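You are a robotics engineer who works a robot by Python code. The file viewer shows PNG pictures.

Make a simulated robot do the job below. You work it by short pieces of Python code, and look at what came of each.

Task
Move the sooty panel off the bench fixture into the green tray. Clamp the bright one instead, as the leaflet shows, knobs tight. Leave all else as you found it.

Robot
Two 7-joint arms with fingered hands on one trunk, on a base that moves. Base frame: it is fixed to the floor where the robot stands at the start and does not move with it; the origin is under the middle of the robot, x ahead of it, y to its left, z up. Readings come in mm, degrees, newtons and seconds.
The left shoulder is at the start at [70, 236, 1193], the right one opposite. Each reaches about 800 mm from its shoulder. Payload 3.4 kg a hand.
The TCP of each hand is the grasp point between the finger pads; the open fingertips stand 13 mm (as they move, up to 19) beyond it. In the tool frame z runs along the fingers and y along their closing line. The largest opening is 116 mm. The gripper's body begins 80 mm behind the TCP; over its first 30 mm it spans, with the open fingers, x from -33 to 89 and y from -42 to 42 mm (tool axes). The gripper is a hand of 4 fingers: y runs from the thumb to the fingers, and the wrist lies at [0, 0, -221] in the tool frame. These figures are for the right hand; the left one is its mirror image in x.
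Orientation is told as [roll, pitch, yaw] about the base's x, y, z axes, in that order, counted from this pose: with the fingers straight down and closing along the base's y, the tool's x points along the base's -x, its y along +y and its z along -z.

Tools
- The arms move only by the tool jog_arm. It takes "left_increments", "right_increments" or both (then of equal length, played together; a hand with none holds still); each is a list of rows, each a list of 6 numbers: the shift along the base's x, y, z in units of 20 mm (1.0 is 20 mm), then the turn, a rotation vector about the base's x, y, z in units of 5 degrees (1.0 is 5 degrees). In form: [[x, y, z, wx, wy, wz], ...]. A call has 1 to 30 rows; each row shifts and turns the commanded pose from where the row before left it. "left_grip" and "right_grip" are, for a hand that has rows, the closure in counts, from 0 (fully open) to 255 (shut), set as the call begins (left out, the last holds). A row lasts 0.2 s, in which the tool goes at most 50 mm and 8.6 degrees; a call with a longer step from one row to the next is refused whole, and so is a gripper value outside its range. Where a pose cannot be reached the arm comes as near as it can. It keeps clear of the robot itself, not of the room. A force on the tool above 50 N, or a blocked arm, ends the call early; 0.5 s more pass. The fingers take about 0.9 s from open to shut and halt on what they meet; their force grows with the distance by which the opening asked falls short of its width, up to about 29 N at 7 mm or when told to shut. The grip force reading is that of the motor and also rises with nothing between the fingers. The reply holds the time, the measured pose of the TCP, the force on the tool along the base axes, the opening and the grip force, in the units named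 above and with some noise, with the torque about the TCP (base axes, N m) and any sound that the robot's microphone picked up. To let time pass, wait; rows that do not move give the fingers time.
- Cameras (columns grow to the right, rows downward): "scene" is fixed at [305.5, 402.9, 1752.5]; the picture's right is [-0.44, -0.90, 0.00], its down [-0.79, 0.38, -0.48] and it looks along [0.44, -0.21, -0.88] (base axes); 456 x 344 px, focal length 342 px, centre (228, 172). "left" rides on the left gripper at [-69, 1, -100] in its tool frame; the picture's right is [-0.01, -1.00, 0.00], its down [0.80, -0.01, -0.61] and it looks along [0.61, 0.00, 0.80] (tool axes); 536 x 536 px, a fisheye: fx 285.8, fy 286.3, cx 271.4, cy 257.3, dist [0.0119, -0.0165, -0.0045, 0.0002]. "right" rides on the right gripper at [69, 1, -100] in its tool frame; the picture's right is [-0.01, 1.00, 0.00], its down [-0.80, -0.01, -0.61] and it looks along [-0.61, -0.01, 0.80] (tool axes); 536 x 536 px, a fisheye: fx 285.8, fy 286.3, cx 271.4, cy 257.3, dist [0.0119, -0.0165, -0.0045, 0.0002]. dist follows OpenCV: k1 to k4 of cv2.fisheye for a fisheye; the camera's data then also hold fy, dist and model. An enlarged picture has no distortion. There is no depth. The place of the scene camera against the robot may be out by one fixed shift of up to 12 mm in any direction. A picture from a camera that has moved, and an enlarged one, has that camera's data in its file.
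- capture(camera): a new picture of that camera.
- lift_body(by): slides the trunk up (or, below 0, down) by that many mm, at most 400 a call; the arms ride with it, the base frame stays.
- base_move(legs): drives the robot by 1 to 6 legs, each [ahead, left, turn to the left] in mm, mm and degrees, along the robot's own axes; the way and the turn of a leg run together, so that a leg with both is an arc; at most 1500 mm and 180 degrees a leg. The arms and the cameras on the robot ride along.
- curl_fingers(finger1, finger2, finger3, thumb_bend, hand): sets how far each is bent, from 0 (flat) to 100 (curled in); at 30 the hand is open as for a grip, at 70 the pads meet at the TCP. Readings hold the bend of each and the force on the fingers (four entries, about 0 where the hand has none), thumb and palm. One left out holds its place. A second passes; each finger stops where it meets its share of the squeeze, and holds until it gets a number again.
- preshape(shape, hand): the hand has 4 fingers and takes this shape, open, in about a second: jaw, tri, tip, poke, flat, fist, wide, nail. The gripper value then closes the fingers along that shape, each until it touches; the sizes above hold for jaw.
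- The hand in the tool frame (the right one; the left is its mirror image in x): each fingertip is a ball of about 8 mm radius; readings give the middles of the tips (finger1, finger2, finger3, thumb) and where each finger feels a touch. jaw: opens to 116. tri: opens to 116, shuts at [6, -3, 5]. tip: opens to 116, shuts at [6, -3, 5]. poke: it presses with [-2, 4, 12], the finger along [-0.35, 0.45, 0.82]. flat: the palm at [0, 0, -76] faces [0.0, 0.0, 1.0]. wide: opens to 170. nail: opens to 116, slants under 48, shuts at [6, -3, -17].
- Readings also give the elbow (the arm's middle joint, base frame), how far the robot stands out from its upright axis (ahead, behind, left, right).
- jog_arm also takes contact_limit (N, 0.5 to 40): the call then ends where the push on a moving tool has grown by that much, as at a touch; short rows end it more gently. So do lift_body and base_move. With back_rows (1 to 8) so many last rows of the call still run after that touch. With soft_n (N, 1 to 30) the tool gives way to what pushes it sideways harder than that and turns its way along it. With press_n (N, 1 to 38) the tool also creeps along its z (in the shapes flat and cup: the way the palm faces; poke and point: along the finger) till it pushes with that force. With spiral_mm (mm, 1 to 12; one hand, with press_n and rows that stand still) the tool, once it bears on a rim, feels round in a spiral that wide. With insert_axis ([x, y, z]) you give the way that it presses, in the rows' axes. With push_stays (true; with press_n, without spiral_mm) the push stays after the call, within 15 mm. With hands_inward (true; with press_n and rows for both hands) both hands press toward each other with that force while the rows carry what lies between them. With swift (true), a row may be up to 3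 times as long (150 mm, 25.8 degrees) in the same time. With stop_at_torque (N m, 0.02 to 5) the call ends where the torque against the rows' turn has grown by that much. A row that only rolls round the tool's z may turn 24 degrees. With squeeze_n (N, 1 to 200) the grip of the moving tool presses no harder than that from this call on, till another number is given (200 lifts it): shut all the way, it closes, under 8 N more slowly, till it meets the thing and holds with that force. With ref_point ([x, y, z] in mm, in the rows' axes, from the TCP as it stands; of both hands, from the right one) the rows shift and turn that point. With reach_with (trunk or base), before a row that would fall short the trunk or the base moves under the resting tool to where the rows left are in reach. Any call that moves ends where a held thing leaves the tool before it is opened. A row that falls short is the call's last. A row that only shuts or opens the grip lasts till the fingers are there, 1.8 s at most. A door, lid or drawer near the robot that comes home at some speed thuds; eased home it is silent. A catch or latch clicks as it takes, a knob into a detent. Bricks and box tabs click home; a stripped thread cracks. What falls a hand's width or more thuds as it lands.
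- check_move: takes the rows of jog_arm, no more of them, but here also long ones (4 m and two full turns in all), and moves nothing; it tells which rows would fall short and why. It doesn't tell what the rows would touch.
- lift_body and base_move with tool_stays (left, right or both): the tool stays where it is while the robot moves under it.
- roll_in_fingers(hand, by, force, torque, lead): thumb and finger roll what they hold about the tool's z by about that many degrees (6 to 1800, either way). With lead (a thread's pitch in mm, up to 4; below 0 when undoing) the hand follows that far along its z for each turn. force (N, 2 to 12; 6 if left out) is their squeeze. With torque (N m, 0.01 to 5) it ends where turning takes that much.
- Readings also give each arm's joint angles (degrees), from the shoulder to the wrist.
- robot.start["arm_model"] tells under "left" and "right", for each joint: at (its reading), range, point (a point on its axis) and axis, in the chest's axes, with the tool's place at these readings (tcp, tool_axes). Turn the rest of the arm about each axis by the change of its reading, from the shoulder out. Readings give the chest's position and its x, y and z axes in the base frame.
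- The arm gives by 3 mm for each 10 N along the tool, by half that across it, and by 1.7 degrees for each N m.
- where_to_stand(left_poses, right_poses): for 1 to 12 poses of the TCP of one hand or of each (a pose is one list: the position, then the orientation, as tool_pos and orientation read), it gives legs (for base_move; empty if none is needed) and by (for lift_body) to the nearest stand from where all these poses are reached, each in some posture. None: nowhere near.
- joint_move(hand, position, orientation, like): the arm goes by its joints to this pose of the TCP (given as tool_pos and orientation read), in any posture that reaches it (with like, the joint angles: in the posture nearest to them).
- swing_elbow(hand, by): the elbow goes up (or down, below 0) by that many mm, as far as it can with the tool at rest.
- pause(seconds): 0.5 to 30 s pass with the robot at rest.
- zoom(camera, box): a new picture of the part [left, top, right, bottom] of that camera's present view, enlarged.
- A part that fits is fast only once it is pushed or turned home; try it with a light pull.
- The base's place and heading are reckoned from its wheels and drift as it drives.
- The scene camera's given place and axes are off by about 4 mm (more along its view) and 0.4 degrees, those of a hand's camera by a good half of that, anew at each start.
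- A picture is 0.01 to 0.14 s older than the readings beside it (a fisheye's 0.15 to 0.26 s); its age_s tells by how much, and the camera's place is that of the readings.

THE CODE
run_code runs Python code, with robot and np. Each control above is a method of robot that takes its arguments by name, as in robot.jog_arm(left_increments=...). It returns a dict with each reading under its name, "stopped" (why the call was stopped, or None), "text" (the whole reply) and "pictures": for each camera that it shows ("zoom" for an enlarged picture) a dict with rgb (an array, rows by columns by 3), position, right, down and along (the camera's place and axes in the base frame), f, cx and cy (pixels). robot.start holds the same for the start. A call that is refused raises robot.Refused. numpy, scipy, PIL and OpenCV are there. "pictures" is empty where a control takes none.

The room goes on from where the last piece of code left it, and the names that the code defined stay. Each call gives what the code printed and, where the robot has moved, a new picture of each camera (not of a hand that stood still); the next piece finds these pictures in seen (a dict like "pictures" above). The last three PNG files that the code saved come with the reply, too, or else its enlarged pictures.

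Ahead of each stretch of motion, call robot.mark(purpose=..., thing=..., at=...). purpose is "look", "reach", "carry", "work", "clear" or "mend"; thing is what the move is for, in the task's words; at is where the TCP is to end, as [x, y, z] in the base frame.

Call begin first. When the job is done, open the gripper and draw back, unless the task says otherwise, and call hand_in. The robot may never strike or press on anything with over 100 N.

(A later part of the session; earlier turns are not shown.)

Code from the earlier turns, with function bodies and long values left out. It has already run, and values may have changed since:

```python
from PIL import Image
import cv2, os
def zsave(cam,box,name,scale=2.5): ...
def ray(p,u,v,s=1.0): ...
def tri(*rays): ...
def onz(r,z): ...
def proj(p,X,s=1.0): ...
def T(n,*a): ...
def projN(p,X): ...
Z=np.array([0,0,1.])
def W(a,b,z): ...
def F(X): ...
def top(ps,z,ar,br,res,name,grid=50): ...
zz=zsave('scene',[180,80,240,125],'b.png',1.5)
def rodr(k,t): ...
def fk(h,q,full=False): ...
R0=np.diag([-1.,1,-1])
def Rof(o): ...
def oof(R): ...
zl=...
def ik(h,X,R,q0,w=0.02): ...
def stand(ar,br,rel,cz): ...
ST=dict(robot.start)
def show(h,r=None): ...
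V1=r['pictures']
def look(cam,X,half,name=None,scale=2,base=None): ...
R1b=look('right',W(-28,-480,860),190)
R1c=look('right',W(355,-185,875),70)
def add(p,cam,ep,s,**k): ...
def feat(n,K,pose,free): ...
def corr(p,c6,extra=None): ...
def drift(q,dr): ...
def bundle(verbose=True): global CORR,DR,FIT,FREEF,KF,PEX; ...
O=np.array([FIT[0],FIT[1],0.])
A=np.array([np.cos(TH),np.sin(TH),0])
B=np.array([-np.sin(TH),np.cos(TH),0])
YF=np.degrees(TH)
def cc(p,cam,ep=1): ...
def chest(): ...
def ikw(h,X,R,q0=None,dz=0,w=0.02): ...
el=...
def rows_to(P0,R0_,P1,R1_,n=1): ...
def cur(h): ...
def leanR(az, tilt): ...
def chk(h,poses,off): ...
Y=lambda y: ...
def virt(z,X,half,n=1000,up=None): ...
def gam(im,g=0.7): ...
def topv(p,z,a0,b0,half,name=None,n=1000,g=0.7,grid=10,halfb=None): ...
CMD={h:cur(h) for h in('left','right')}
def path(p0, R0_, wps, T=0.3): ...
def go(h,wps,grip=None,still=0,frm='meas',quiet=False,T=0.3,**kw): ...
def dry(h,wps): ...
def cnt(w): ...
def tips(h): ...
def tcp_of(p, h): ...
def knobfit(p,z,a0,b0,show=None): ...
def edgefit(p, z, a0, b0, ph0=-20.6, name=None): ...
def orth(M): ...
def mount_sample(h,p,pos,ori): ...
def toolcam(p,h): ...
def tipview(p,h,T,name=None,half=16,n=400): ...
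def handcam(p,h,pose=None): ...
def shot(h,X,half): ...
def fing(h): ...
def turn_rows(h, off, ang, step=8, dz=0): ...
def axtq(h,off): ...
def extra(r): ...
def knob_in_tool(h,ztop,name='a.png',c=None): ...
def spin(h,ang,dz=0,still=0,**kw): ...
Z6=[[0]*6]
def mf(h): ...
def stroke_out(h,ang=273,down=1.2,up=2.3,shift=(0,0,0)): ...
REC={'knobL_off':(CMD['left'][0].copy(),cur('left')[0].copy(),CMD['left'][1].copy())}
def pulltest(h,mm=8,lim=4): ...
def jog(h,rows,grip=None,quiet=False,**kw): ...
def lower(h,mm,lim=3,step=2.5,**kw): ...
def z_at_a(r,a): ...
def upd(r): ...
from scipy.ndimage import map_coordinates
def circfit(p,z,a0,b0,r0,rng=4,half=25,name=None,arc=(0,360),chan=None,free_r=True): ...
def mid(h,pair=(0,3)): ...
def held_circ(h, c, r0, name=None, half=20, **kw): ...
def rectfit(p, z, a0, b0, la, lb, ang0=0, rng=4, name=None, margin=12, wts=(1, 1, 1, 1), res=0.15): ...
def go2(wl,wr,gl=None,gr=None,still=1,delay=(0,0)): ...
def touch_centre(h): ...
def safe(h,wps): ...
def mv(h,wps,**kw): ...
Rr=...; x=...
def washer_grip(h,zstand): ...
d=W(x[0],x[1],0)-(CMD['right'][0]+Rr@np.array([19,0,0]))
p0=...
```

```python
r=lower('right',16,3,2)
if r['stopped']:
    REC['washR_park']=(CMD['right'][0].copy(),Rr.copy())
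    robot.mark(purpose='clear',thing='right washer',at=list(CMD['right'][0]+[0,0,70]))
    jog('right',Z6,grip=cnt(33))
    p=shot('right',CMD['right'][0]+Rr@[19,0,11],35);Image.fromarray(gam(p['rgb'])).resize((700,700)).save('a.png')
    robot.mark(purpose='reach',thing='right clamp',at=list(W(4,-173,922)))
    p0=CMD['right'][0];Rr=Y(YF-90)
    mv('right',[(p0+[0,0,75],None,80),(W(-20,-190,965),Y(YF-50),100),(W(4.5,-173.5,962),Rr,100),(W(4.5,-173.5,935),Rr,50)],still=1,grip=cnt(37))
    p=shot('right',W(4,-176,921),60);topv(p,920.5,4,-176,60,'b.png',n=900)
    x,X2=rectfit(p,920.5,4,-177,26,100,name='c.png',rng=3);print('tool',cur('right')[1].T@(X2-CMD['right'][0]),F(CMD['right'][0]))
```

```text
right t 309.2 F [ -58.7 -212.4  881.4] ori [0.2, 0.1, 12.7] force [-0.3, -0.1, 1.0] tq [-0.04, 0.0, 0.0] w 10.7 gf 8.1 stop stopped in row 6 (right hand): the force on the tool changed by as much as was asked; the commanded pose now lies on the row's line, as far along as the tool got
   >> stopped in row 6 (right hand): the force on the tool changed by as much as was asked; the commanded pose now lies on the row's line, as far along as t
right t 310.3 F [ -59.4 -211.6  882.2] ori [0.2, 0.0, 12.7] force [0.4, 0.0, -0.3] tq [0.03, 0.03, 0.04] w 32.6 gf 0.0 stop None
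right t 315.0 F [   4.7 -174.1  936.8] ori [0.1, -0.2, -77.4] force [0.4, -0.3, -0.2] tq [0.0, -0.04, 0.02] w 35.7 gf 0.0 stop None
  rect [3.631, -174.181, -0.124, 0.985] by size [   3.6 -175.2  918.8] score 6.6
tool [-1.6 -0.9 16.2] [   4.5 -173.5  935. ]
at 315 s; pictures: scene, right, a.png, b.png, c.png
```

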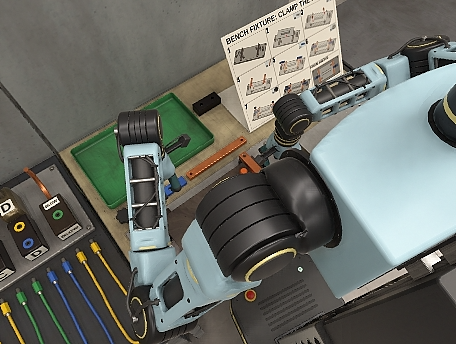

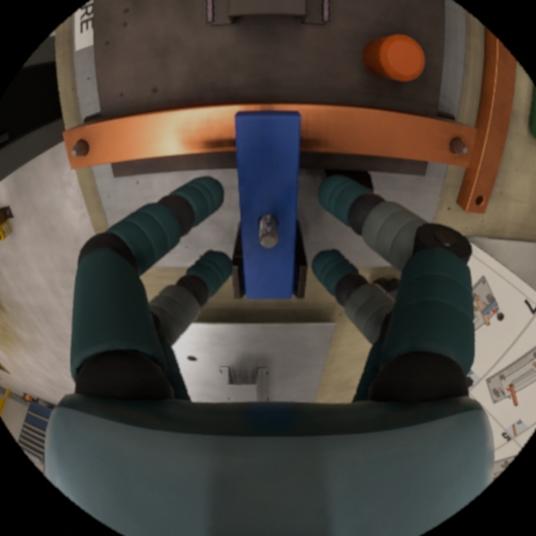

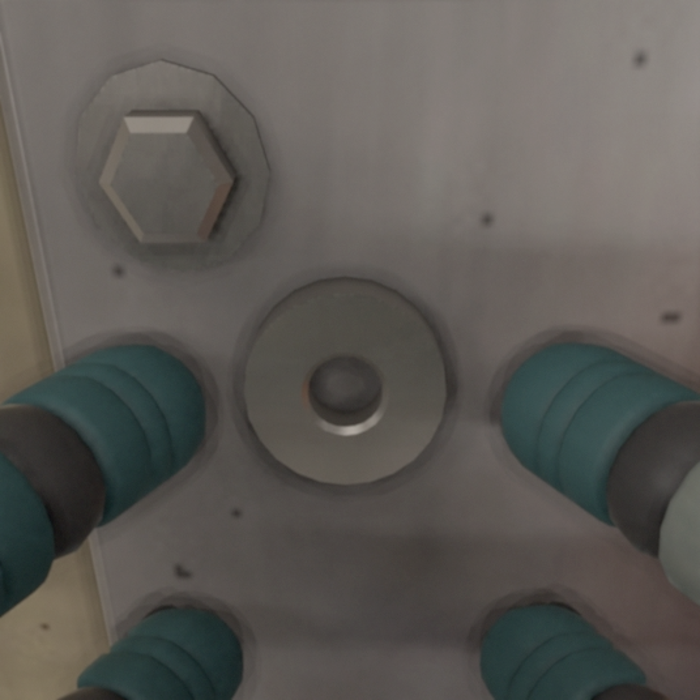

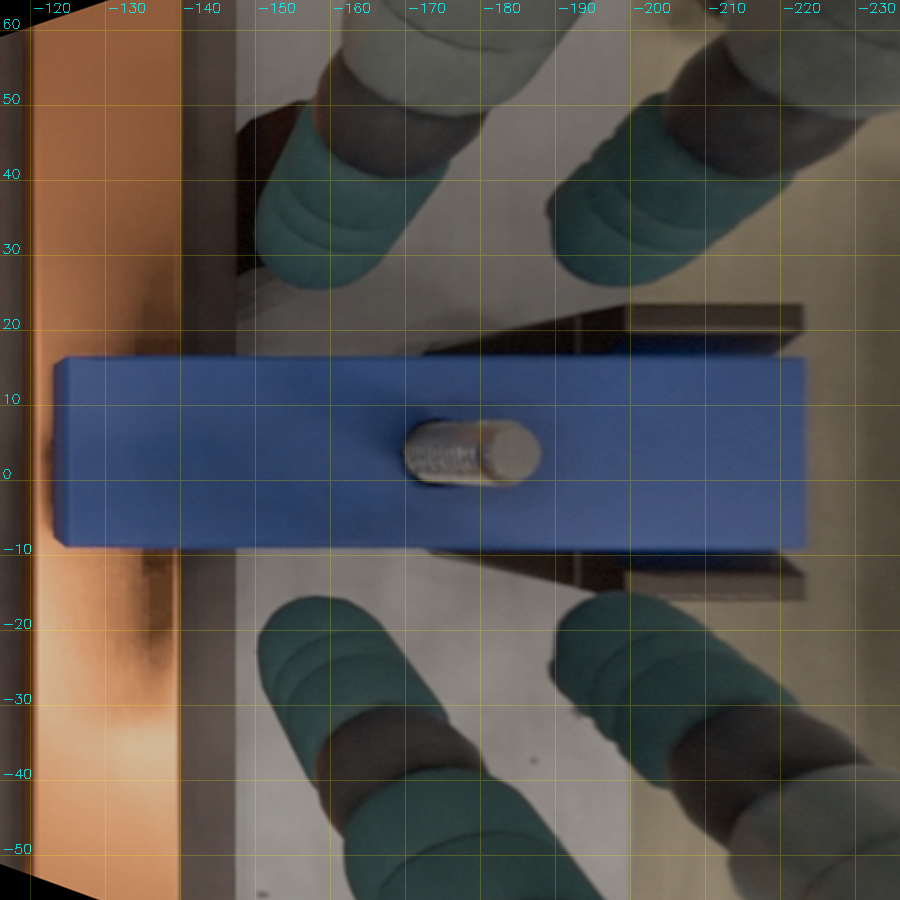

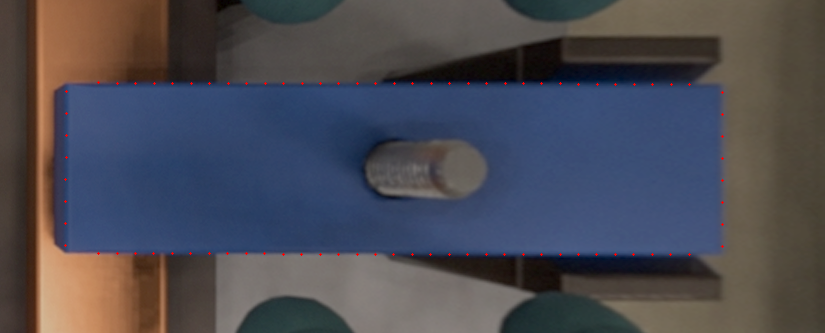

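```python
go('right',[(W(3.7,-171,929),Rr,25),(W(3.7,-171,920.3),Rr,25)],frm='cmd',quiet=True)
r=jog('right',Z6*5,grip=255,squeeze_n=18);fing('right')
def held_rect(h,c,la,lb,name='a.png',res=0.15,off=0,rng=2,**kw):
    Rt=cur(h)[1];X=CMD[h][0]+Rt@np.array(c,float);fa=F(X)
    p=shot(h,X+off,max(la,lb)*0.6 if max(la,lb)<150 else 90);x,X2=rectfit(p,X[2],fa[0],fa[1],la,lb,name=name,rng=rng,res=res,**kw)
    t=Rt.T@(X2-CMD[h][0]);print('  tool',t,'angle vs tool',round(x[2]-((oof(Rt)[2]-YF+45)%90-45),2));return x,X2,t
x,X2,t=held_rect('right',[-4.3,0,2],26,100)
if all(k is not None for k in ST['right_touch']) and t[2]<3.2:
    REC['clampR']=(CMD['right'][0].copy(),Rr.copy(),cur('right')[0].copy(),t)
    robot.mark(purpose='carry',thing='right clamp',at=list(W(118,-372,863)))
    r=jog('right',[[0,0,0.2,0,0,0]]*10,contact_limit=10);fing('right')
    x,X2,t=held_rect('right',t,26,100,'b.png')
```

```text
right t 318.5 F [   3.  -171.7  921.1] ori [0.1, -0.2, -77.4] force [-0.3, 0.1, -0.3] tq [-0.02, -0.01, -0.01] w 21.6 gf 18.1 stop None
  bend [62.0, 63.0, 64.0, 63.0] ff [16.8, 17.3, 16.4, 0.0, 17.3, 0.1] tips [[19.4, 18.8, 4.3], [-18.1, 18.8, 4.4], [-19.4, -16.6, 4.1], [17.9, -16.5, 4.5]] touch [[18.9, 13.6, 3.7], [-19.3, 14.5, 3.4], [-19.0, -12.2, 3.8], [18.2, -12.1, 3.9]] mean [0.13, -0.11, 0.16]
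  rect [5.218, -174.105, -0.479, 1.013] by size [   5.2 -173.2  919.6] score 5.7
  tool [-2.2  1.5  0.7] angle vs tool -0.68
right t 321.1 F [   4.5 -171.7  961.6] ori [0.1, -0.2, -77.4] force [0.2, 0.5, -2.1] tq [0.0, 0.0, -0.02] w 21.7 gf 17.9 stop None
  bend [63.0, 63.0, 64.0, 63.0] ff [16.3, 16.6, 16.7, 0.0, 16.4, 0.0] tips [[19.4, 18.8, 4.3], [-18.1, 18.8, 4.4], [-19.4, -16.6, 4.1], [17.9, -16.5, 4.5]] touch [[18.8, 14.1, 4.2], [-19.1, 14.1, 3.8], [-18.3, -11.7, 4.7], [18.1, -12.3, 3.8]] mean None
  rect [5.153, -174.703, -0.339, 1.024] by size [   5.1 -173.   961.9] score 5.9
  tool [-2.1  1.4 -1.6] angle vs tool -0.54
at 321 s; pictures: scene, right, a.png, b.png
```

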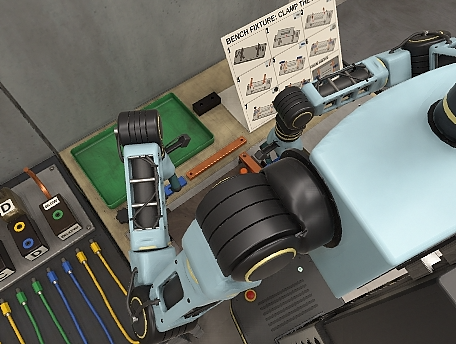

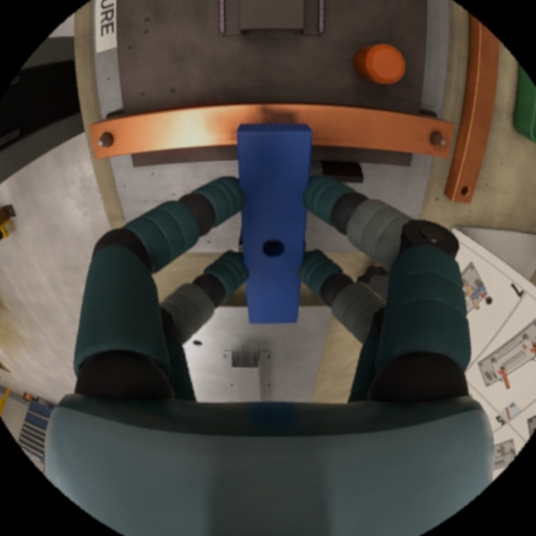

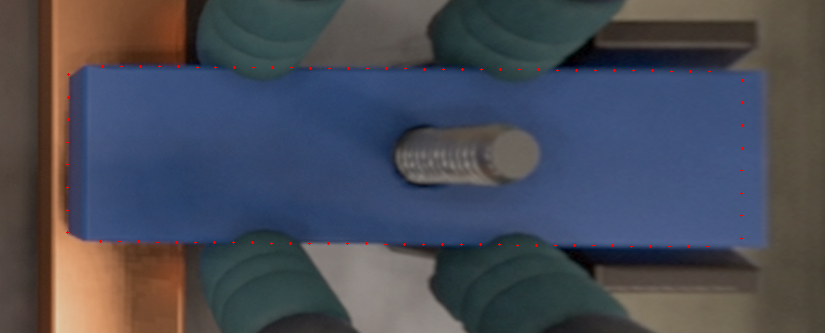

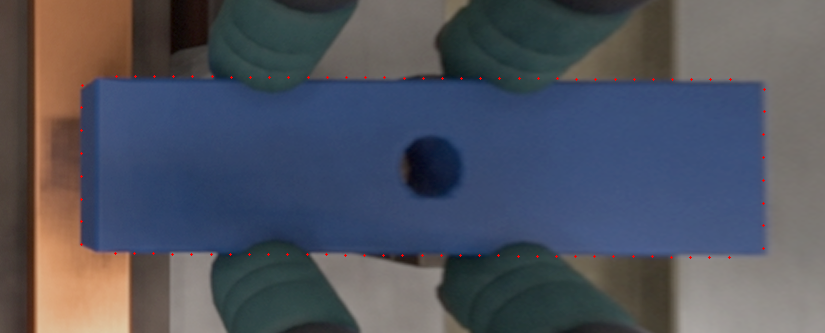

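```python
p0=CMD['right'][0]
mv('right',[(p0+[0,0,5],Rr,50),(W(95,-330,960),Rr,140),(W(117,-367,925),Rr,100),(W(117,-367,873),Rr,60)],still=1)
r=lower('right',16,3.5,2)
if r['stopped']:
    REC['clampR_park']=(CMD['right'][0].copy(),Rr.copy())
    robot.mark(purpose='clear',thing='right clamp',at=list(CMD['right'][0]+[0,0,60]))
    jog('right',Z6,grip=cnt(33));fing('right')
    X=CMD['right'][0]+Rr@[-5,0,2.5];p=shot('right',X,60);topv(p,X[2],*F(X)[:2],30,'a.png',n=450,halfb=65)
    Image.fromarray(robot.capture(camera='right')['pictures']['right']['rgb']).save('c.png')
    p0=CMD['right'][0];Rr=Y(YF)
    robot.mark(purpose='reach',thing='right copper bar',at=list(W(4,-135,907)))
    mv('right',[(p0+[0,0,55],None,80),(W(70,-270,965),Y(YF-55),140),(W(4,-134.5,965),Rr,130),(W(4,-134.5,935),Rr,50)],still=1,grip=cnt(31))
    p=shot('right',W(-20,-135,909),95);x,X2=rectfit(p,907,4,-135,212,22,name='b.png',rng=3,res=0.25);print('tool',cur('right')[1].T@(X2-CMD['right'][0]),F(CMD['right'][0]))
```

```text
right t 324.7 F [ 116.1 -366.2  872.8] ori [0.0, -0.1, -77.4] force [0.1, -0.3, -2.6] tq [-0.03, -0.01, 0.02] w 21.7 gf 17.7 stop None
right t 326.7 F [ 115.1 -367.2  863.4] ori [0.0, -0.2, -77.4] force [-0.3, 1.0, -0.6] tq [0.02, 0.04, 0.01] w 21.7 gf 18.0 stop stopped in row 7 (right hand): the force on the tool changed by as much as was asked; the commanded pose now lies on the row's line, as far along as the tool got
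   >> stopped in row 7 (right hand): the force on the tool changed by as much as was asked; the commanded pose now lies on the row's line, as far along as t
right t 327.9 F [ 115.3 -366.7  863.8] ori [0.1, -0.2, -77.4] force [0.5, -0.4, -0.6] tq [-0.01, 0.01, -0.02] w 33.4 gf 0.1 stop None
  bend [59.0, 59.0, 59.0, 58.0] ff [0.0, 0.0, 0.1, 0.1, 0.0, 0.0] tips [[18.5, 23.8, 4.4], [-18.8, 23.7, 4.2], [-18.7, -23.7, 5.1], [17.7, -25.3, 4.0]] touch None mean [0.01, 0.06, -0.41]
right t 332.3 F [   4.4 -135.8  936.7] ori [0.0, -0.2, 12.7] force [0.0, -0.2, -0.1] tq [0.0, -0.02, 0.0] w 31.0 gf 0.0 stop None
  rect [3.22, -132.67, 0.13, 0.988] by size [   4.  -132.7  905.5] score 5.1
tool [ 0.1  1.8 29.5] [   4.  -134.5  935. ]
at 332 s; pictures: scene, right, a.png, c.png, b.png
```

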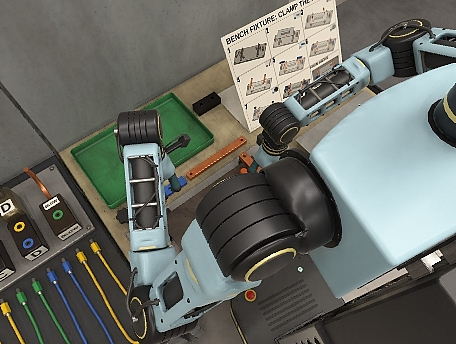

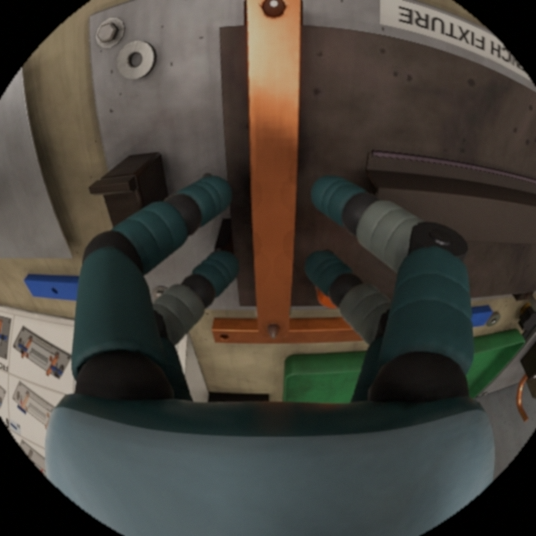

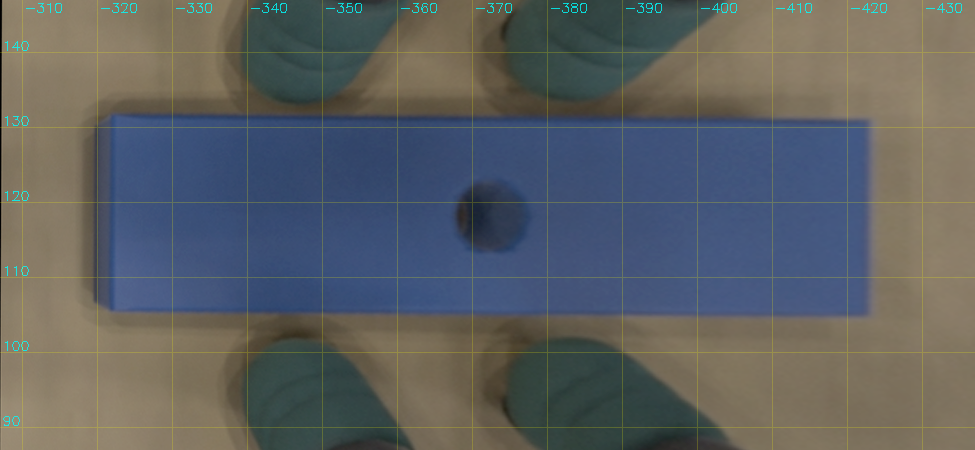

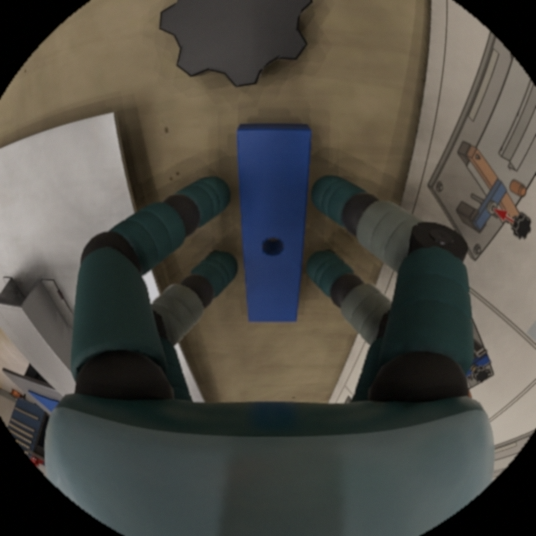

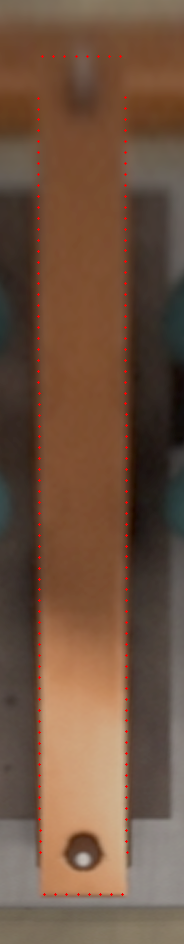

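```python
print('table edge',F(onz(ray(cc(R1b,'right'),120,545,2),850)),F(onz(ray(cc(R1b,'right'),605,1070,2),850)))
go('right',[(W(4,-133,922),Rr,40),(W(4,-133,912),Rr,30)],frm='cmd',quiet=True)
r=lower('right',6,4,2)
r=jog('right',Z6*5,grip=255,squeeze_n=22);fing('right')
x,X2,t=held_rect('right',[0,0,0.5],212,22,res=0.25,off=-25*A)
if all(k is not None for k in ST['right_touch']) and t[2]<3.2:
    REC['barR']=(CMD['right'][0].copy(),Rr.copy(),cur('right')[0].copy(),t)
    robot.mark(purpose='carry',thing='right copper bar',at=list(W(116,-538,865)))
    r=jog('right',[[0,0,0.2,0,0,0]]*9,contact_limit=16);fing('right')
    x,X2,t=held_rect('right',t,212,22,'b.png',res=0.25,off=-25*A)
```

```text
table edge [-153.5 -664.1  850. ] [ 150.4 -674.4  850. ]
right t 334.7 F [   2.3 -132.8  907.4] ori [0.0, -0.2, 12.7] force [0.8, 0.0, -0.1] tq [0.0, 0.01, 0.01] w 31.0 gf 0.1 stop None
right t 336.3 F [   3.  -133.5  905.3] ori [0.1, -0.3, 12.8] force [-1.1, -0.1, 0.4] tq [0.09, -0.04, 0.01] w 19.8 gf 22.5 stop None
  bend [66.0, 66.0, 64.0, 63.0] ff [19.2, 20.8, 19.4, 0.0, 20.1, 0.0] tips [[19.5, 14.7, 4.3], [-18.9, 14.7, 3.9], [-19.1, -17.7, 3.7], [17.6, -17.3, 3.3]] touch [[19.1, 9.9, 3.9], [-19.2, 10.3, 4.0], [-19.1, -11.6, 4.4], [17.6, -12.1, 3.8]] mean [-0.44, -0.1, 0.1]
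  rect [2.973, -133.503, 0.152, 1.002] by size [   2.8 -133.5  905.7] score 5.1
  tool [ 1.2 -0.5  0.3] angle vs tool -0.25
right t 338.7 F [   4.4 -132.9  943.3] ori [0.0, -0.2, 12.7] force [-0.6, 0.3, -5.9] tq [-0.06, 0.01, -0.01] w 19.7 gf 21.9 stop None
  bend [66.0, 66.0, 64.0, 63.0] ff [19.3, 20.0, 19.3, 0.0, 20.1, 0.1] tips [[19.5, 14.7, 4.3], [-18.9, 14.7, 3.9], [-19.1, -17.7, 3.7], [17.6, -17.3, 3.3]] touch [[19.6, 9.9, 3.8], [-18.6, 9.8, 4.2], [-18.9, -11.6, 3.2], [18.4, -12.1, 3.9]] mean None
  rect [3.961, -133.48, -0.205, 1.013] by size [   3.1 -133.5  943. ] score 5.1
  tool [ 0.9 -0.5 -1. ] angle vs tool -0.51
at 339 s; pictures: scene, right, a.png, b.png
```

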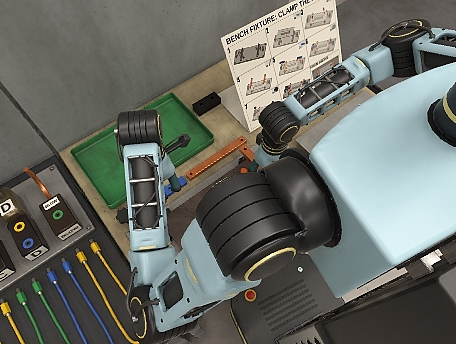

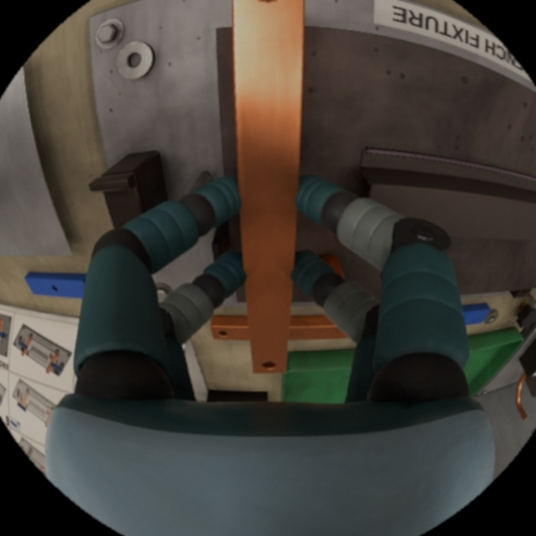

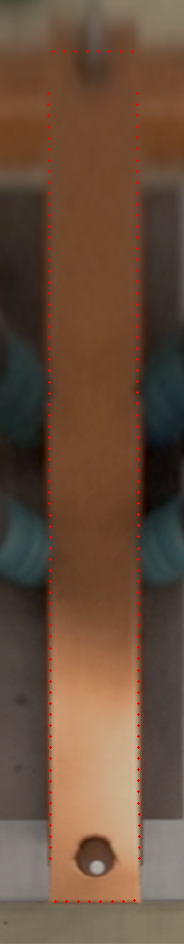

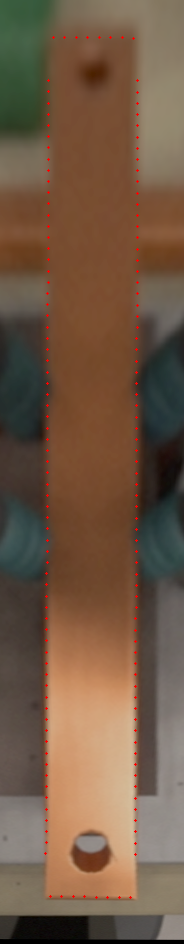

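```python
p0=CMD['right'][0];Rr=Y(YF-90)
mv('right',[(p0+[0,0,27],None,60),(W(50,-360,970),Y(YF-70),140),(W(105,-520,955),Rr,130),(W(115,-542,925),Rr,80),(W(115,-542,892),Rr,60)],still=1)
p=shot('right',W(115,-520,860),90);topv(p,858,115,-490,80,'a.png',n=640,halfb=90)
```

```text
right t 345.4 F [ 114.8 -545.   892.5] ori [0.2, 0.1, -77.3] force [-0.4, 0.7, -6.8] tq [-0.03, 0.01, 0.01] w 19.7 gf 21.9 stop None
at 345 s; pictures: scene, right, a.png
```

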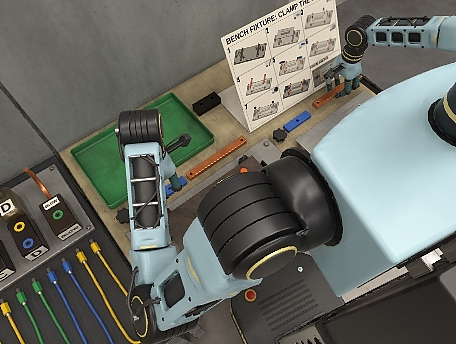

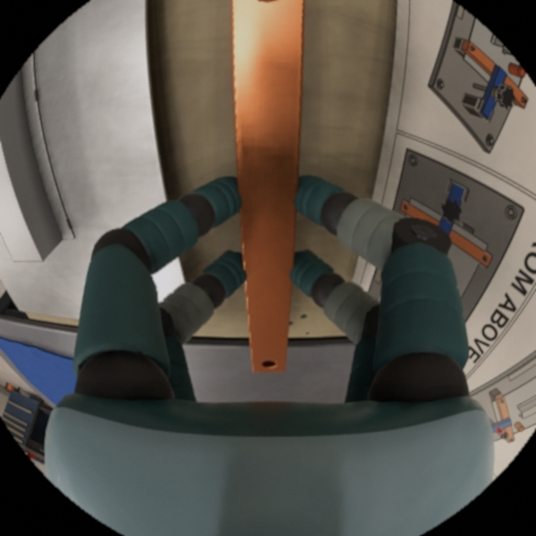

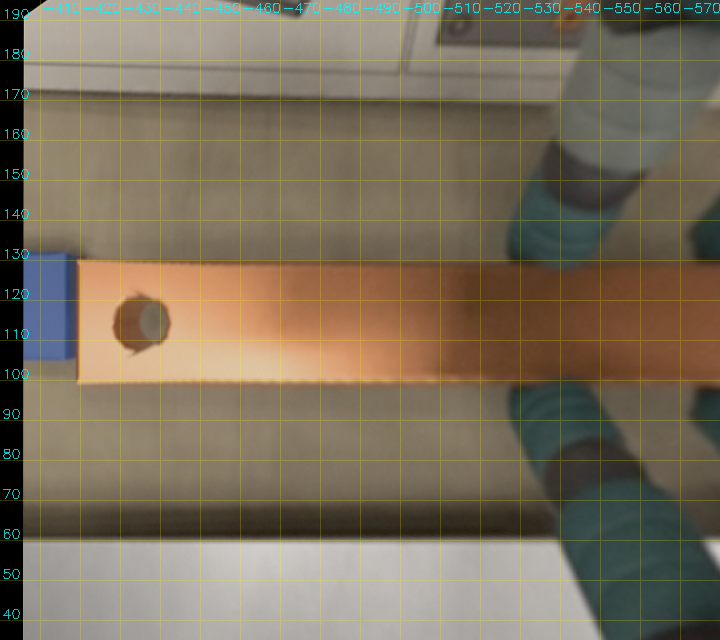

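```python
go('right',[(W(115,-542,874),Rr,40)],frm='cmd',quiet=True)
r=lower('right',16,4,2)
if r['stopped']:
    REC['barR_park']=(CMD['right'][0].copy(),Rr.copy())
    robot.mark(purpose='clear',thing='right copper bar',at=list(W(-25,-470,1075)))
    jog('right',Z6,grip=cnt(29));fing('right')
    p0=CMD['right'][0]
    mv('right',[(p0+[0,0,60],None,80),(W(20,-500,1020),Rr,150),(W(-25,-470,1075),Rr,150)],grip=None)
print(ST['left_joint angles'],ST['right_joint angles'])
# plan the pin poses for a trunk 93 mm lower
for nm,X,Rl in (('pinL',W(-55,98,910),leanR(70,30)),('pinL up',W(-55,98,960),leanR(70,30)),('pinL',W(-55,98,910),leanR(90,30)),('pinL up',W(-55,98,960),leanR(90,30)),('pinR',W(55,-98,910),leanR(115,30)),('h1',W(345,-163,895),leanR(120,30)),('h2',W(345,-206,895),leanR(120,30)),('h2',W(345,-206,895),leanR(125,35)),('h2',W(345,-206,895),leanR(135,35)),('h2',W(345,-206,895),leanR(125,40)),('tray',W(330,63,872),Y(YF-90))):
    c,Rc=chest();shl=c+Rc@[67,234,0]
    off=Rl@np.array([-19,0,5]) if nm!='tray' else 0
    wr=X-off+Rl@np.array([0,0,-221.])
    print(nm,[int(np.linalg.norm(wr-(shl+dz*Z))) for dz in (0,-50,-93,-130)],F(wr))
```

```text
right t 348.6 F [ 114.1 -543.1  864.9] ori [0.1, -0.2, -77.3] force [0.8, -0.1, -3.9] tq [-0.13, -0.03, 0.04] w 19.7 gf 21.5 stop stopped in row 8 (right hand): the force on the tool changed by as much as was asked; the commanded pose now lies on the row's line, as far along as the tool got
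   >> stopped in row 8 (right hand): the force on the tool changed by as much as was asked; the commanded pose now lies on the row's line, as far along as t
right t 349.8 F [ 114.2 -541.7  864.2] ori [0.1, 0.1, -77.3] force [0.1, 1.0, -1.0] tq [0.03, 0.03, -0.01] w 29.2 gf 0.0 stop None
  bend [61.0, 61.0, 60.0, 60.0] ff [0.0, 0.0, 0.0, 0.1, 0.0, 0.0] tips [[19.6, 22.8, 3.9], [-17.9, 21.4, 4.3], [-18.6, -22.0, 5.2], [18.6, -21.7, 4.8]] touch None mean [0.6, -0.31, -1.24]
right t 353.0 F [ -24.7 -473.4 1075.1] ori [0.2, 0.1, -77.3] force [1.0, -0.3, 0.0] tq [-0.04, 0.0, 0.04] w 30.0 gf 0.0 stop None
[-5.1, 30.4, -0.5, 126.5, 33.6, -115.3, 31.8] [61.3, 83.7, -77.0, 128.9, 77.5, -79.6, 33.4]
pinL [347, 307, 276, 253] [ -10.7  219.6 1096.2]
pinL up [307, 272, 245, 226] [ -10.7  219.6 1146.2]
pinL [329, 287, 254, 228] [ -55.   227.5 1096.2]
pinL up [287, 249, 219, 198] [ -55.   227.5 1146.2]
pinR [353, 315, 285, 262] [   0.3   19.3 1096.2]
h1 [580, 556, 538, 525] [ 280.3  -50.9 1081.2]
h2 [594, 570, 553, 541] [ 280.3  -93.9 1081.2]
h2 [583, 558, 540, 526] [ 261.7  -87.1 1069.2]
h2 [574, 549, 530, 516] [ 242.3 -103.3 1069.2]
h2 [580, 553, 534, 519] [ 253.3  -75.1 1055.9]
tray [593, 571, 555, 543] [ 330.   63. 1093.]
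at 353 s; pictures: scene, right
```

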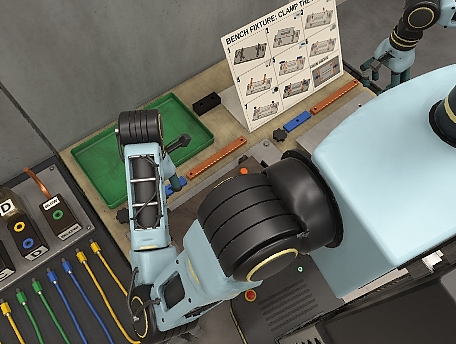

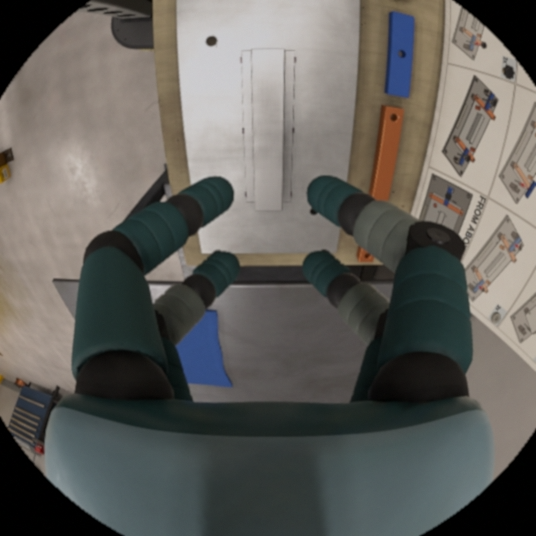

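```python
pv=cc(V1['right'],'right')
o1,d1=ray(pv,289,192);o2,d2=ray(pv,316,403);nrm=np.cross(d1,d2)
zs=cc(zl,'scene',0)
def hit(r): o,d=r;return o+d*((o1-o)@nrm)/(d@nrm)
LB=hit(ray(zs,139,337));LT=hit(ray(zs,64,97));print('leaflet edge',F(LB),F(LT))
LBR=onz(ray(zs,378,189),851);print(F(LBR))
def leanD(az,tilt):
    # left hand: wrist leans toward azimuth az (fixture frame), camera on the lower side
    return rodr(Z,np.radians(YF+az))@rodr(np.array([0,1.,0]),np.radians(tilt))@R0
Rl=leanD(115,35);print('tool z',F(O+Rl[:,2]*100),'cam',F(O+Rl@[-69,0,-100]))
def handpts(open_=36):
    P_=[]
    for x in(-19,19):
        for s in(-1,1):
            y=open_/2+8
            for t,r in((0,8),(.25,9),(.5,10),(.75,11),(1,12)): P_.append([x,s*(y+t*23),5-t*45,r])
            for t in(.5,1): P_.append([x,s*(y+23-t*(y+23-30)),-40-t*40,13])
    for z in(-90,-110,-130):
        for x in(-18,0,18):
            for y in(-27,0,27): P_.append([x,y,z,18])
    for z in(-150,-170,-190): P_.append([0,0,z,45])
    P_.append([0,0,-221,65])
    for y in(-10,10): P_.append([-73,y,-100,22])
    return np.array(P_,float)
HP=handpts()
eu=(LT-LB);el=np.linalg.norm(eu);eu/=el;ev=(LBR-LB);ev-=eu*(ev@eu);wl_=np.linalg.norm(ev);ev/=wl_
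def leafdist(X):
    d=X-LB;u=np.clip(d@eu,0,el);v=np.clip(d@ev,0,wl_);return np.linalg.norm(d-u[:,None]*eu-v[:,None]*ev,axis=1)
PIN=np.array([-19,0,4.5])
c,Rc=chest();shl=c+Rc@[67,234,0]
for az in(105,115,125,135):
    for tilt in(25,30,35,40):
        Rl=leanD(az,tilt);ds=[]
        for up in(0,20,40):
            T_=W(345,-206,895+up)-Rl@PIN;ds.append((leafdist(T_+HP[:,:3]@Rl.T)-HP[:,3]).min())
        wr=W(345,-206,895)-Rl@PIN+Rl@[0,0,-221.]
        print(az,tilt,np.round(ds),[int(np.linalg.norm(wr-(shl+dz*Z))) for dz in (-90,-120,-150)],'low cam',round((Rl@(HP[-1,:3]-PIN))[2]-22))
```

```text
Traceback (most recent call last):
  File "code76", line 1, in <module>
    pv=cc(V1['right'],'right')
          ~~^^^^^^^^^
KeyError: 'right'
at 353 s; pictures: none, as the robot has not moved
```

```python
pv=cc(R1c,'right')
o1,d1=ray(pv,90,0,2);o2,d2=ray(pv,222,1070,2);nrm=np.cross(d1,d2)
zs=cc(zl,'scene',0)
def hit(r): o,d=r;return o+d*((o1-o)@nrm)/(d@nrm)
LB=hit(ray(zs,139,337));LT=hit(ray(zs,64,97));print('leaflet edge',F(LB),F(LT))
LBR=onz(ray(zs,378,189),851);print(F(LBR))
for n,(u,v),(u2,v2) in (('h1',(688,449),(241,278)),('h2',(355,499),(365,205))):
    X,er=tri(ray(pv,u,v,2),ray(cc(zz,'scene',0),u2,v2,1.5));print(n,F(X),er)
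def leanD(az,tilt):
    # left hand: wrist leans toward azimuth az (fixture frame), camera on the lower side
    return rodr(Z,np.radians(YF+az))@rodr(np.array([0,1.,0]),np.radians(tilt))@R0
Rl=leanD(115,35);print('tool z',F(O+Rl[:,2]*100),'cam',F(O+Rl@[-69,0,-100]))
def handpts(open_=36):
    P_=[]
    for x in(-19,19):
        for s in(-1,1):
            y=open_/2+8
            for t,r in((0,8),(.25,9),(.5,10),(.75,11),(1,12)): P_.append([x,s*(y+t*23),5-t*45,r])
            for t in(.5,1): P_.append([x,s*(y+23-t*(y+23-30)),-40-t*40,13])
    for z in(-90,-110,-130):
        for x in(-18,0,18):
            for y in(-27,0,27): P_.append([x,y,z,18])
    for z in(-150,-170,-190): P_.append([0,0,z,45])
    P_.append([0,0,-221,65])
    for y in(-10,10): P_.append([-73,y,-100,22])
    return np.array(P_,float)
HP=handpts()
eu=(LT-LB);el=np.linalg.norm(eu);eu/=el;ev=(LBR-LB);ev-=eu*(ev@eu);wl_=np.linalg.norm(ev);ev/=wl_
def leafdist(X):
    d=X-LB;u=np.clip(d@eu,0,el);v=np.clip(d@ev,0,wl_);return np.linalg.norm(d-u[:,None]*eu-v[:,None]*ev,axis=1)
PIN=np.array([-19,0,4.5])
c,Rc=chest();shl=c+Rc@[67,234,0]
for az in(105,115,125,135):
    for tilt in(25,30,35,40):
        Rl=leanD(az,tilt);ds=[]
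        for up in(0,20,40):
            T_=W(345,-206,895+up)-Rl@PIN;ds.append((leafdist(T_+HP[:,:3]@Rl.T)-HP[:,3]).min())
        wr=W(345,-206,895)-Rl@PIN+Rl@[0,0,-221.]
        print(az,tilt,np.round(ds),[int(np.linalg.norm(wr-(shl+dz*Z))) for dz in (-90,-120,-150)],'low cam',round((Rl@(HP[-1,:3]-PIN))[2]-22))
```

```text
leaflet edge [ 170.6 -222.6  864.9] [ 327.4 -232.9 1113.2]
[ 163.1 -650.4  851. ]
h1 [ 345.2 -162.7  879.6] [0.4 0.4]
h2 [ 345.  -206.5  879.3] [0.4 0.4]
tool z [ 24.2 -52.  -81.9] cam [-48.1 103.2  42.3]
105 25 [32. 27. 20.] [598, 590, 583] low cam 50
105 30 [40. 33. 27.] [589, 580, 573] low cam 41
105 35 [47. 38. 28.] [582, 573, 564] low cam 33
105 40 [49. 38. 28.] [576, 566, 557] low cam 23
115 25 [27. 21. 16.] [589, 581, 574] low cam 50
115 30 [34. 27. 22.] [578, 569, 562] low cam 41
115 35 [39. 33. 26.] [569, 559, 551] low cam 33
115 40 [45. 37. 27.] [561, 550, 541] low cam 23
125 25 [21. 15. 12.] [582, 574, 567] low cam 50
125 30 [26. 22. 16.] [569, 560, 553] low cam 41
125 35 [32. 26. 21.] [558, 548, 540] low cam 33
125 40 [37. 31. 25.] [548, 538, 529] low cam 23
135 25 [17. 10.  6.] [578, 569, 562] low cam 50
135 30 [19. 14. 10.] [564, 554, 547] low cam 41
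135 35 [23. 19. 14.] [551, 541, 533] low cam 33
135 40 [28. 23. 18.] [540, 529, 520] low cam 23
at 353 s; pictures: none, as the robot has not moved
```

```python
RpL=leanD(100,35)
def pin_tcp(a,b,z,R_): return W(a,b,z)-R_@PIN
robot.mark(purpose='reach',thing='left locating pin',at=list(pin_tcp(-53,99,908,RpL)))
Rm=leanD(185,12)
wp=[(W(50,110,1005),Rm,120,41),(pin_tcp(-53,99,975,RpL),RpL,120,41),(pin_tcp(-53,99,940,RpL),RpL,60)]
mv('left',wp,still=1,grip=cnt(40))
print(ST['left_joint angles'],F(ST['left_elbow']))
p=shot('left',W(-53,99,910),40);Image.fromarray(gam(p['rgb'])).resize((800,800)).save('a.png')
x,_=circfit(p,918,-53,99,8.2,rng=6,name='b.png');print(x.tolist())
```

```text
Traceback (most recent call last):
  File "code78", line 6, in <module>
    mv('left',wp,still=1,grip=cnt(40))
    ~~^^^^^^^^^^^^^^^^^^^^^^^^^^^^^^^^
  File "code65", line 14, in mv
    safe(h,wps);r=go(h,wps,frm='cmd',**kw)
    ~~~~^^^^^^^
  File "code65", line 12, in safe
    if 'every row is in reach' not in t: raise RuntimeError(t)
                                         ^^^^^^^^^^^^^^^^^^^^^
RuntimeError: left hand would fall short: row 13, 14, 15, 16, 17, 18 (row 13: joint 4 at its end (1 is at the shoulder); short by 3.0 mm and 2.0 degrees; another posture of the arm reaches the last pose; with reach_with the robot looks for a place from which the rows are in reach)
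at 353 s; pictures: scene
```

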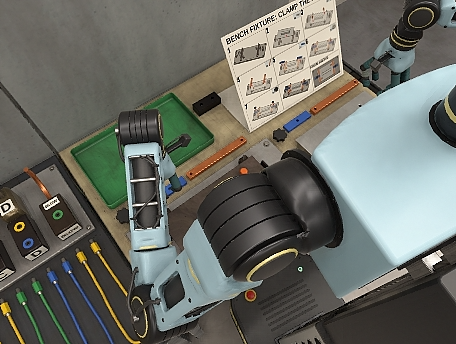

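```python
wp=[(W(85,110,985),Y(-195),120,41),(pin_tcp(-20,99,962,leanD(102,22)),leanD(102,22),120,41),(pin_tcp(-53,99,940,RpL),RpL,70,35)]
mv('left',wp,still=1,grip=cnt(40))
print(ST['left_joint angles'],F(ST['left_elbow']))
p=shot('left',W(-53,99,910),40);Image.fromarray(gam(p['rgb'])).resize((800,800)).save('a.png')
x,_=circfit(p,918,-53,99,8.2,rng=6,name='b.png');print(x.tolist())
```

```text
left t 358.9 F [-45.4  86.  954.6] ori [0.6, 34.9, 112.2] force [-0.2, -0.3, 0.2] tq [-0.01, 0.03, 0.01] w 39.5 gf 0.1 stop None
[-21.2, 97.4, -48.6, 133.2, 24.5, -5.4, -81.2] [-106.9  386.5 1382.3]
[-55.93, 98.69, 8.35]
at 359 s; pictures: scene, left, a.png, b.png
```

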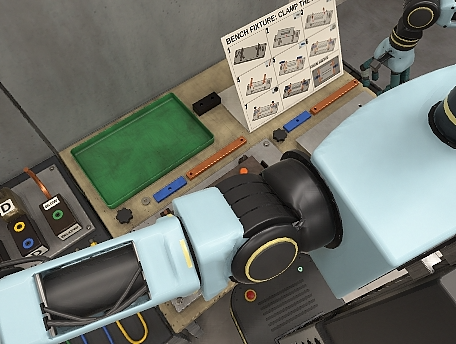

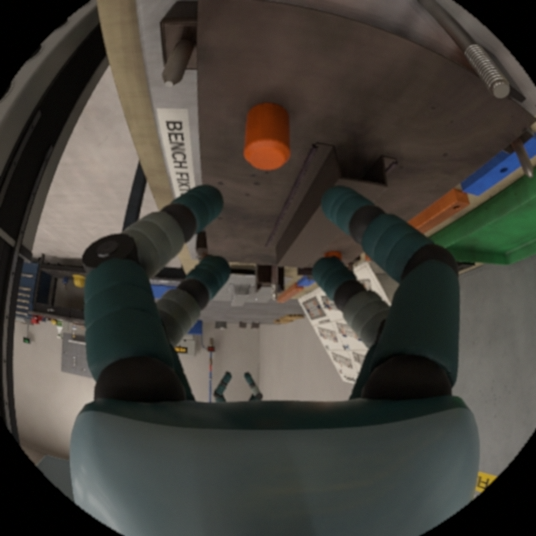

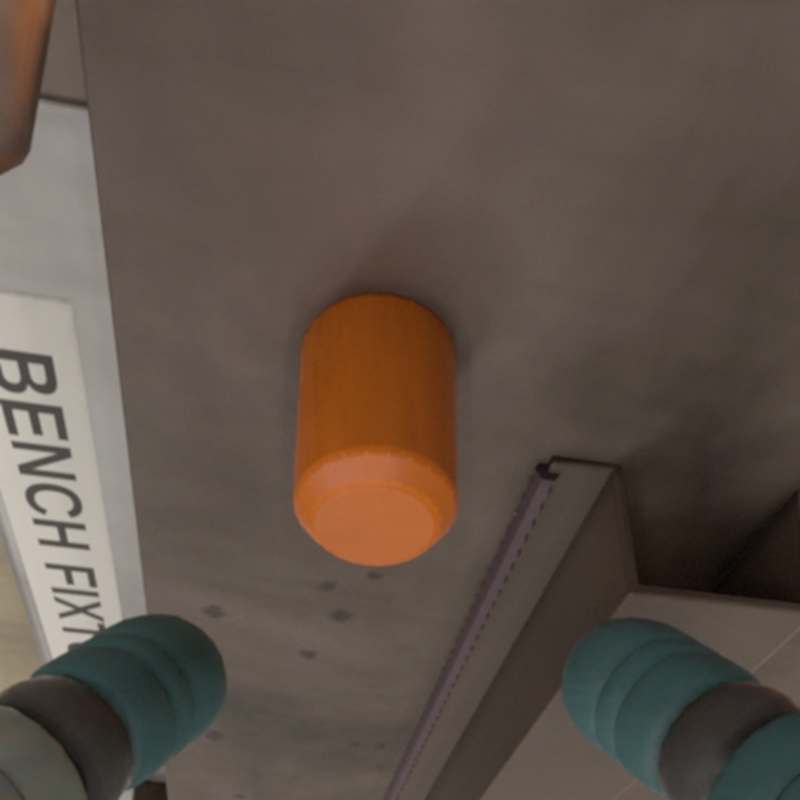

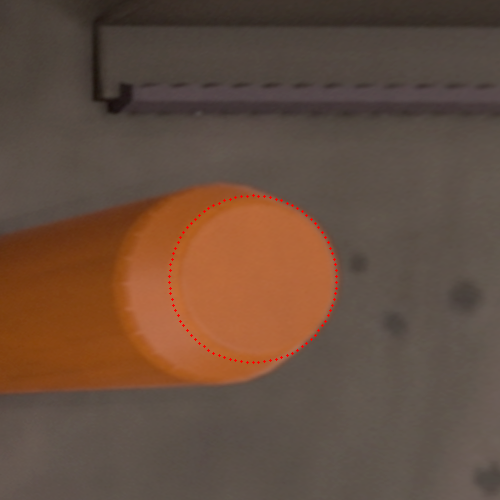

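```python
from scipy.optimize import minimize
from scipy.spatial import ConvexHull
def orange(im):
    im=cv2.GaussianBlur(im.astype(np.float32),(0,0),1.0);return (im[...,0]-im[...,2])/(im.sum(2)+20)
def pinfit(p,X0,name=None,R_=10,H=26,fixz=False,axis=None,free_axis=False):
    # X0: guess of the middle of the top face
    o=orange(p['rgb']);t=np.linspace(0,2*np.pi,60,endpoint=False)
    def hull(x):
        ax=np.array([x[3],x[4],1.]) if free_axis else (Z if axis is None else axis);ax=ax/np.linalg.norm(ax)
        e1=np.cross(ax,[0,1,0.]);e1/=np.linalg.norm(e1);e2=np.cross(ax,e1);ring=np.cos(t)[:,None]*e1+np.sin(t)[:,None]*e2
        c=np.array([x[0],x[1],X0[2] if fixz else x[2]])
        Pn=np.concatenate([c+ring*(R_-2.4),c-2.5*ax+ring*R_,c-(H-0.5)*ax+ring*R_,c-H*ax+ring*(R_-.5)]);u,v=projN(p,Pn);q=np.stack([u,v],1);return q[ConvexHull(q).vertices]
    def pts(x,n=120):
        q=hull(x);q=np.vstack([q,q[:1]]);s=np.r_[0,np.cumsum(np.linalg.norm(np.diff(q,axis=0),axis=1))];ss=np.linspace(0,s[-1],n,endpoint=False)
        g=np.stack([np.interp(ss,s,q[:,0]),np.interp(ss,s,q[:,1])],1);d=np.roll(g,-1,0)-np.roll(g,1,0);nn=np.stack([d[:,1],-d[:,0]],1);nn/=np.linalg.norm(nn,axis=1)[:,None]
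        if ((g-g.mean(0))*nn).sum()<0: nn=-nn
        return g,nn
    def cost(x,w):
        g,nn=pts(x);f_=lambda q:np.clip(map_coordinates(o,[q[:,1]-.5,q[:,0]-.5],order=1,mode='nearest'),0.1,0.35)
        return sum((f_(g+nn*k)-f_(g-nn*k)).mean() for k in np.linspace(w/3,w,3))/3
    x=np.r_[X0,0,0] if free_axis else np.array(X0,float)
    for w,st in((25,3),(8,1.5),(3,.6)):
        s=minimize(cost,x,args=(w,),method='Nelder-Mead',options=dict(initial_simplex=np.vstack([x,x+np.diag([st]*3+([.03]*2 if free_axis else []))]),maxfev=400));x=s.x
    if fixz: x[2]=X0[2]
    vis=gam(p['rgb']).copy()
    for g in pts(x)[0]: cv2.circle(vis,(int(g[0]),int(g[1])),1,(0,255,255),-1)
    if name: Image.fromarray(vis).resize((800,800)).save(name)
    print('  pin top F',F(x[:3]),'score',round(-s.fun,3),('tilt %s'%np.degrees(x[3:]).round(1)) if free_axis else '')
    return x
X1=pinfit(p,W(-55.8,98,918),'a.png');X2=pinfit(p,W(-55.8,98,918),fixz=True)
Xp=(X1+X2)/2;fa=F(Xp)
mv('left',[(pin_tcp(fa[0],fa[1],925,RpL),RpL,30),(pin_tcp(fa[0],fa[1],Xp[2]-9,RpL),RpL,30)],grip=cnt(34),still=1)
p=shot('left',Xp-[0,0,10],30);X1=pinfit(p,Xp,'b.png');print('pinch at',F(mid('left')[0]))
```

```text
pin top F [-56.7 103.6 922.2] score 0.196 
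  pin top F [-56.3 100.2 918. ] score 0.112 
left t 361.1 F [-51.4  89.4 927. ] ori [0.6, 34.9, 112.2] force [0.4, 0.2, 0.4] tq [0.04, 0.07, -0.02] w 33.7 gf 0.1 stop None
  pin top F [-55.2 103.3 919.8] score 0.175 
pinch at [-56.3 101.9 910.5]
at 361 s; pictures: scene, left, a.png, b.png
```

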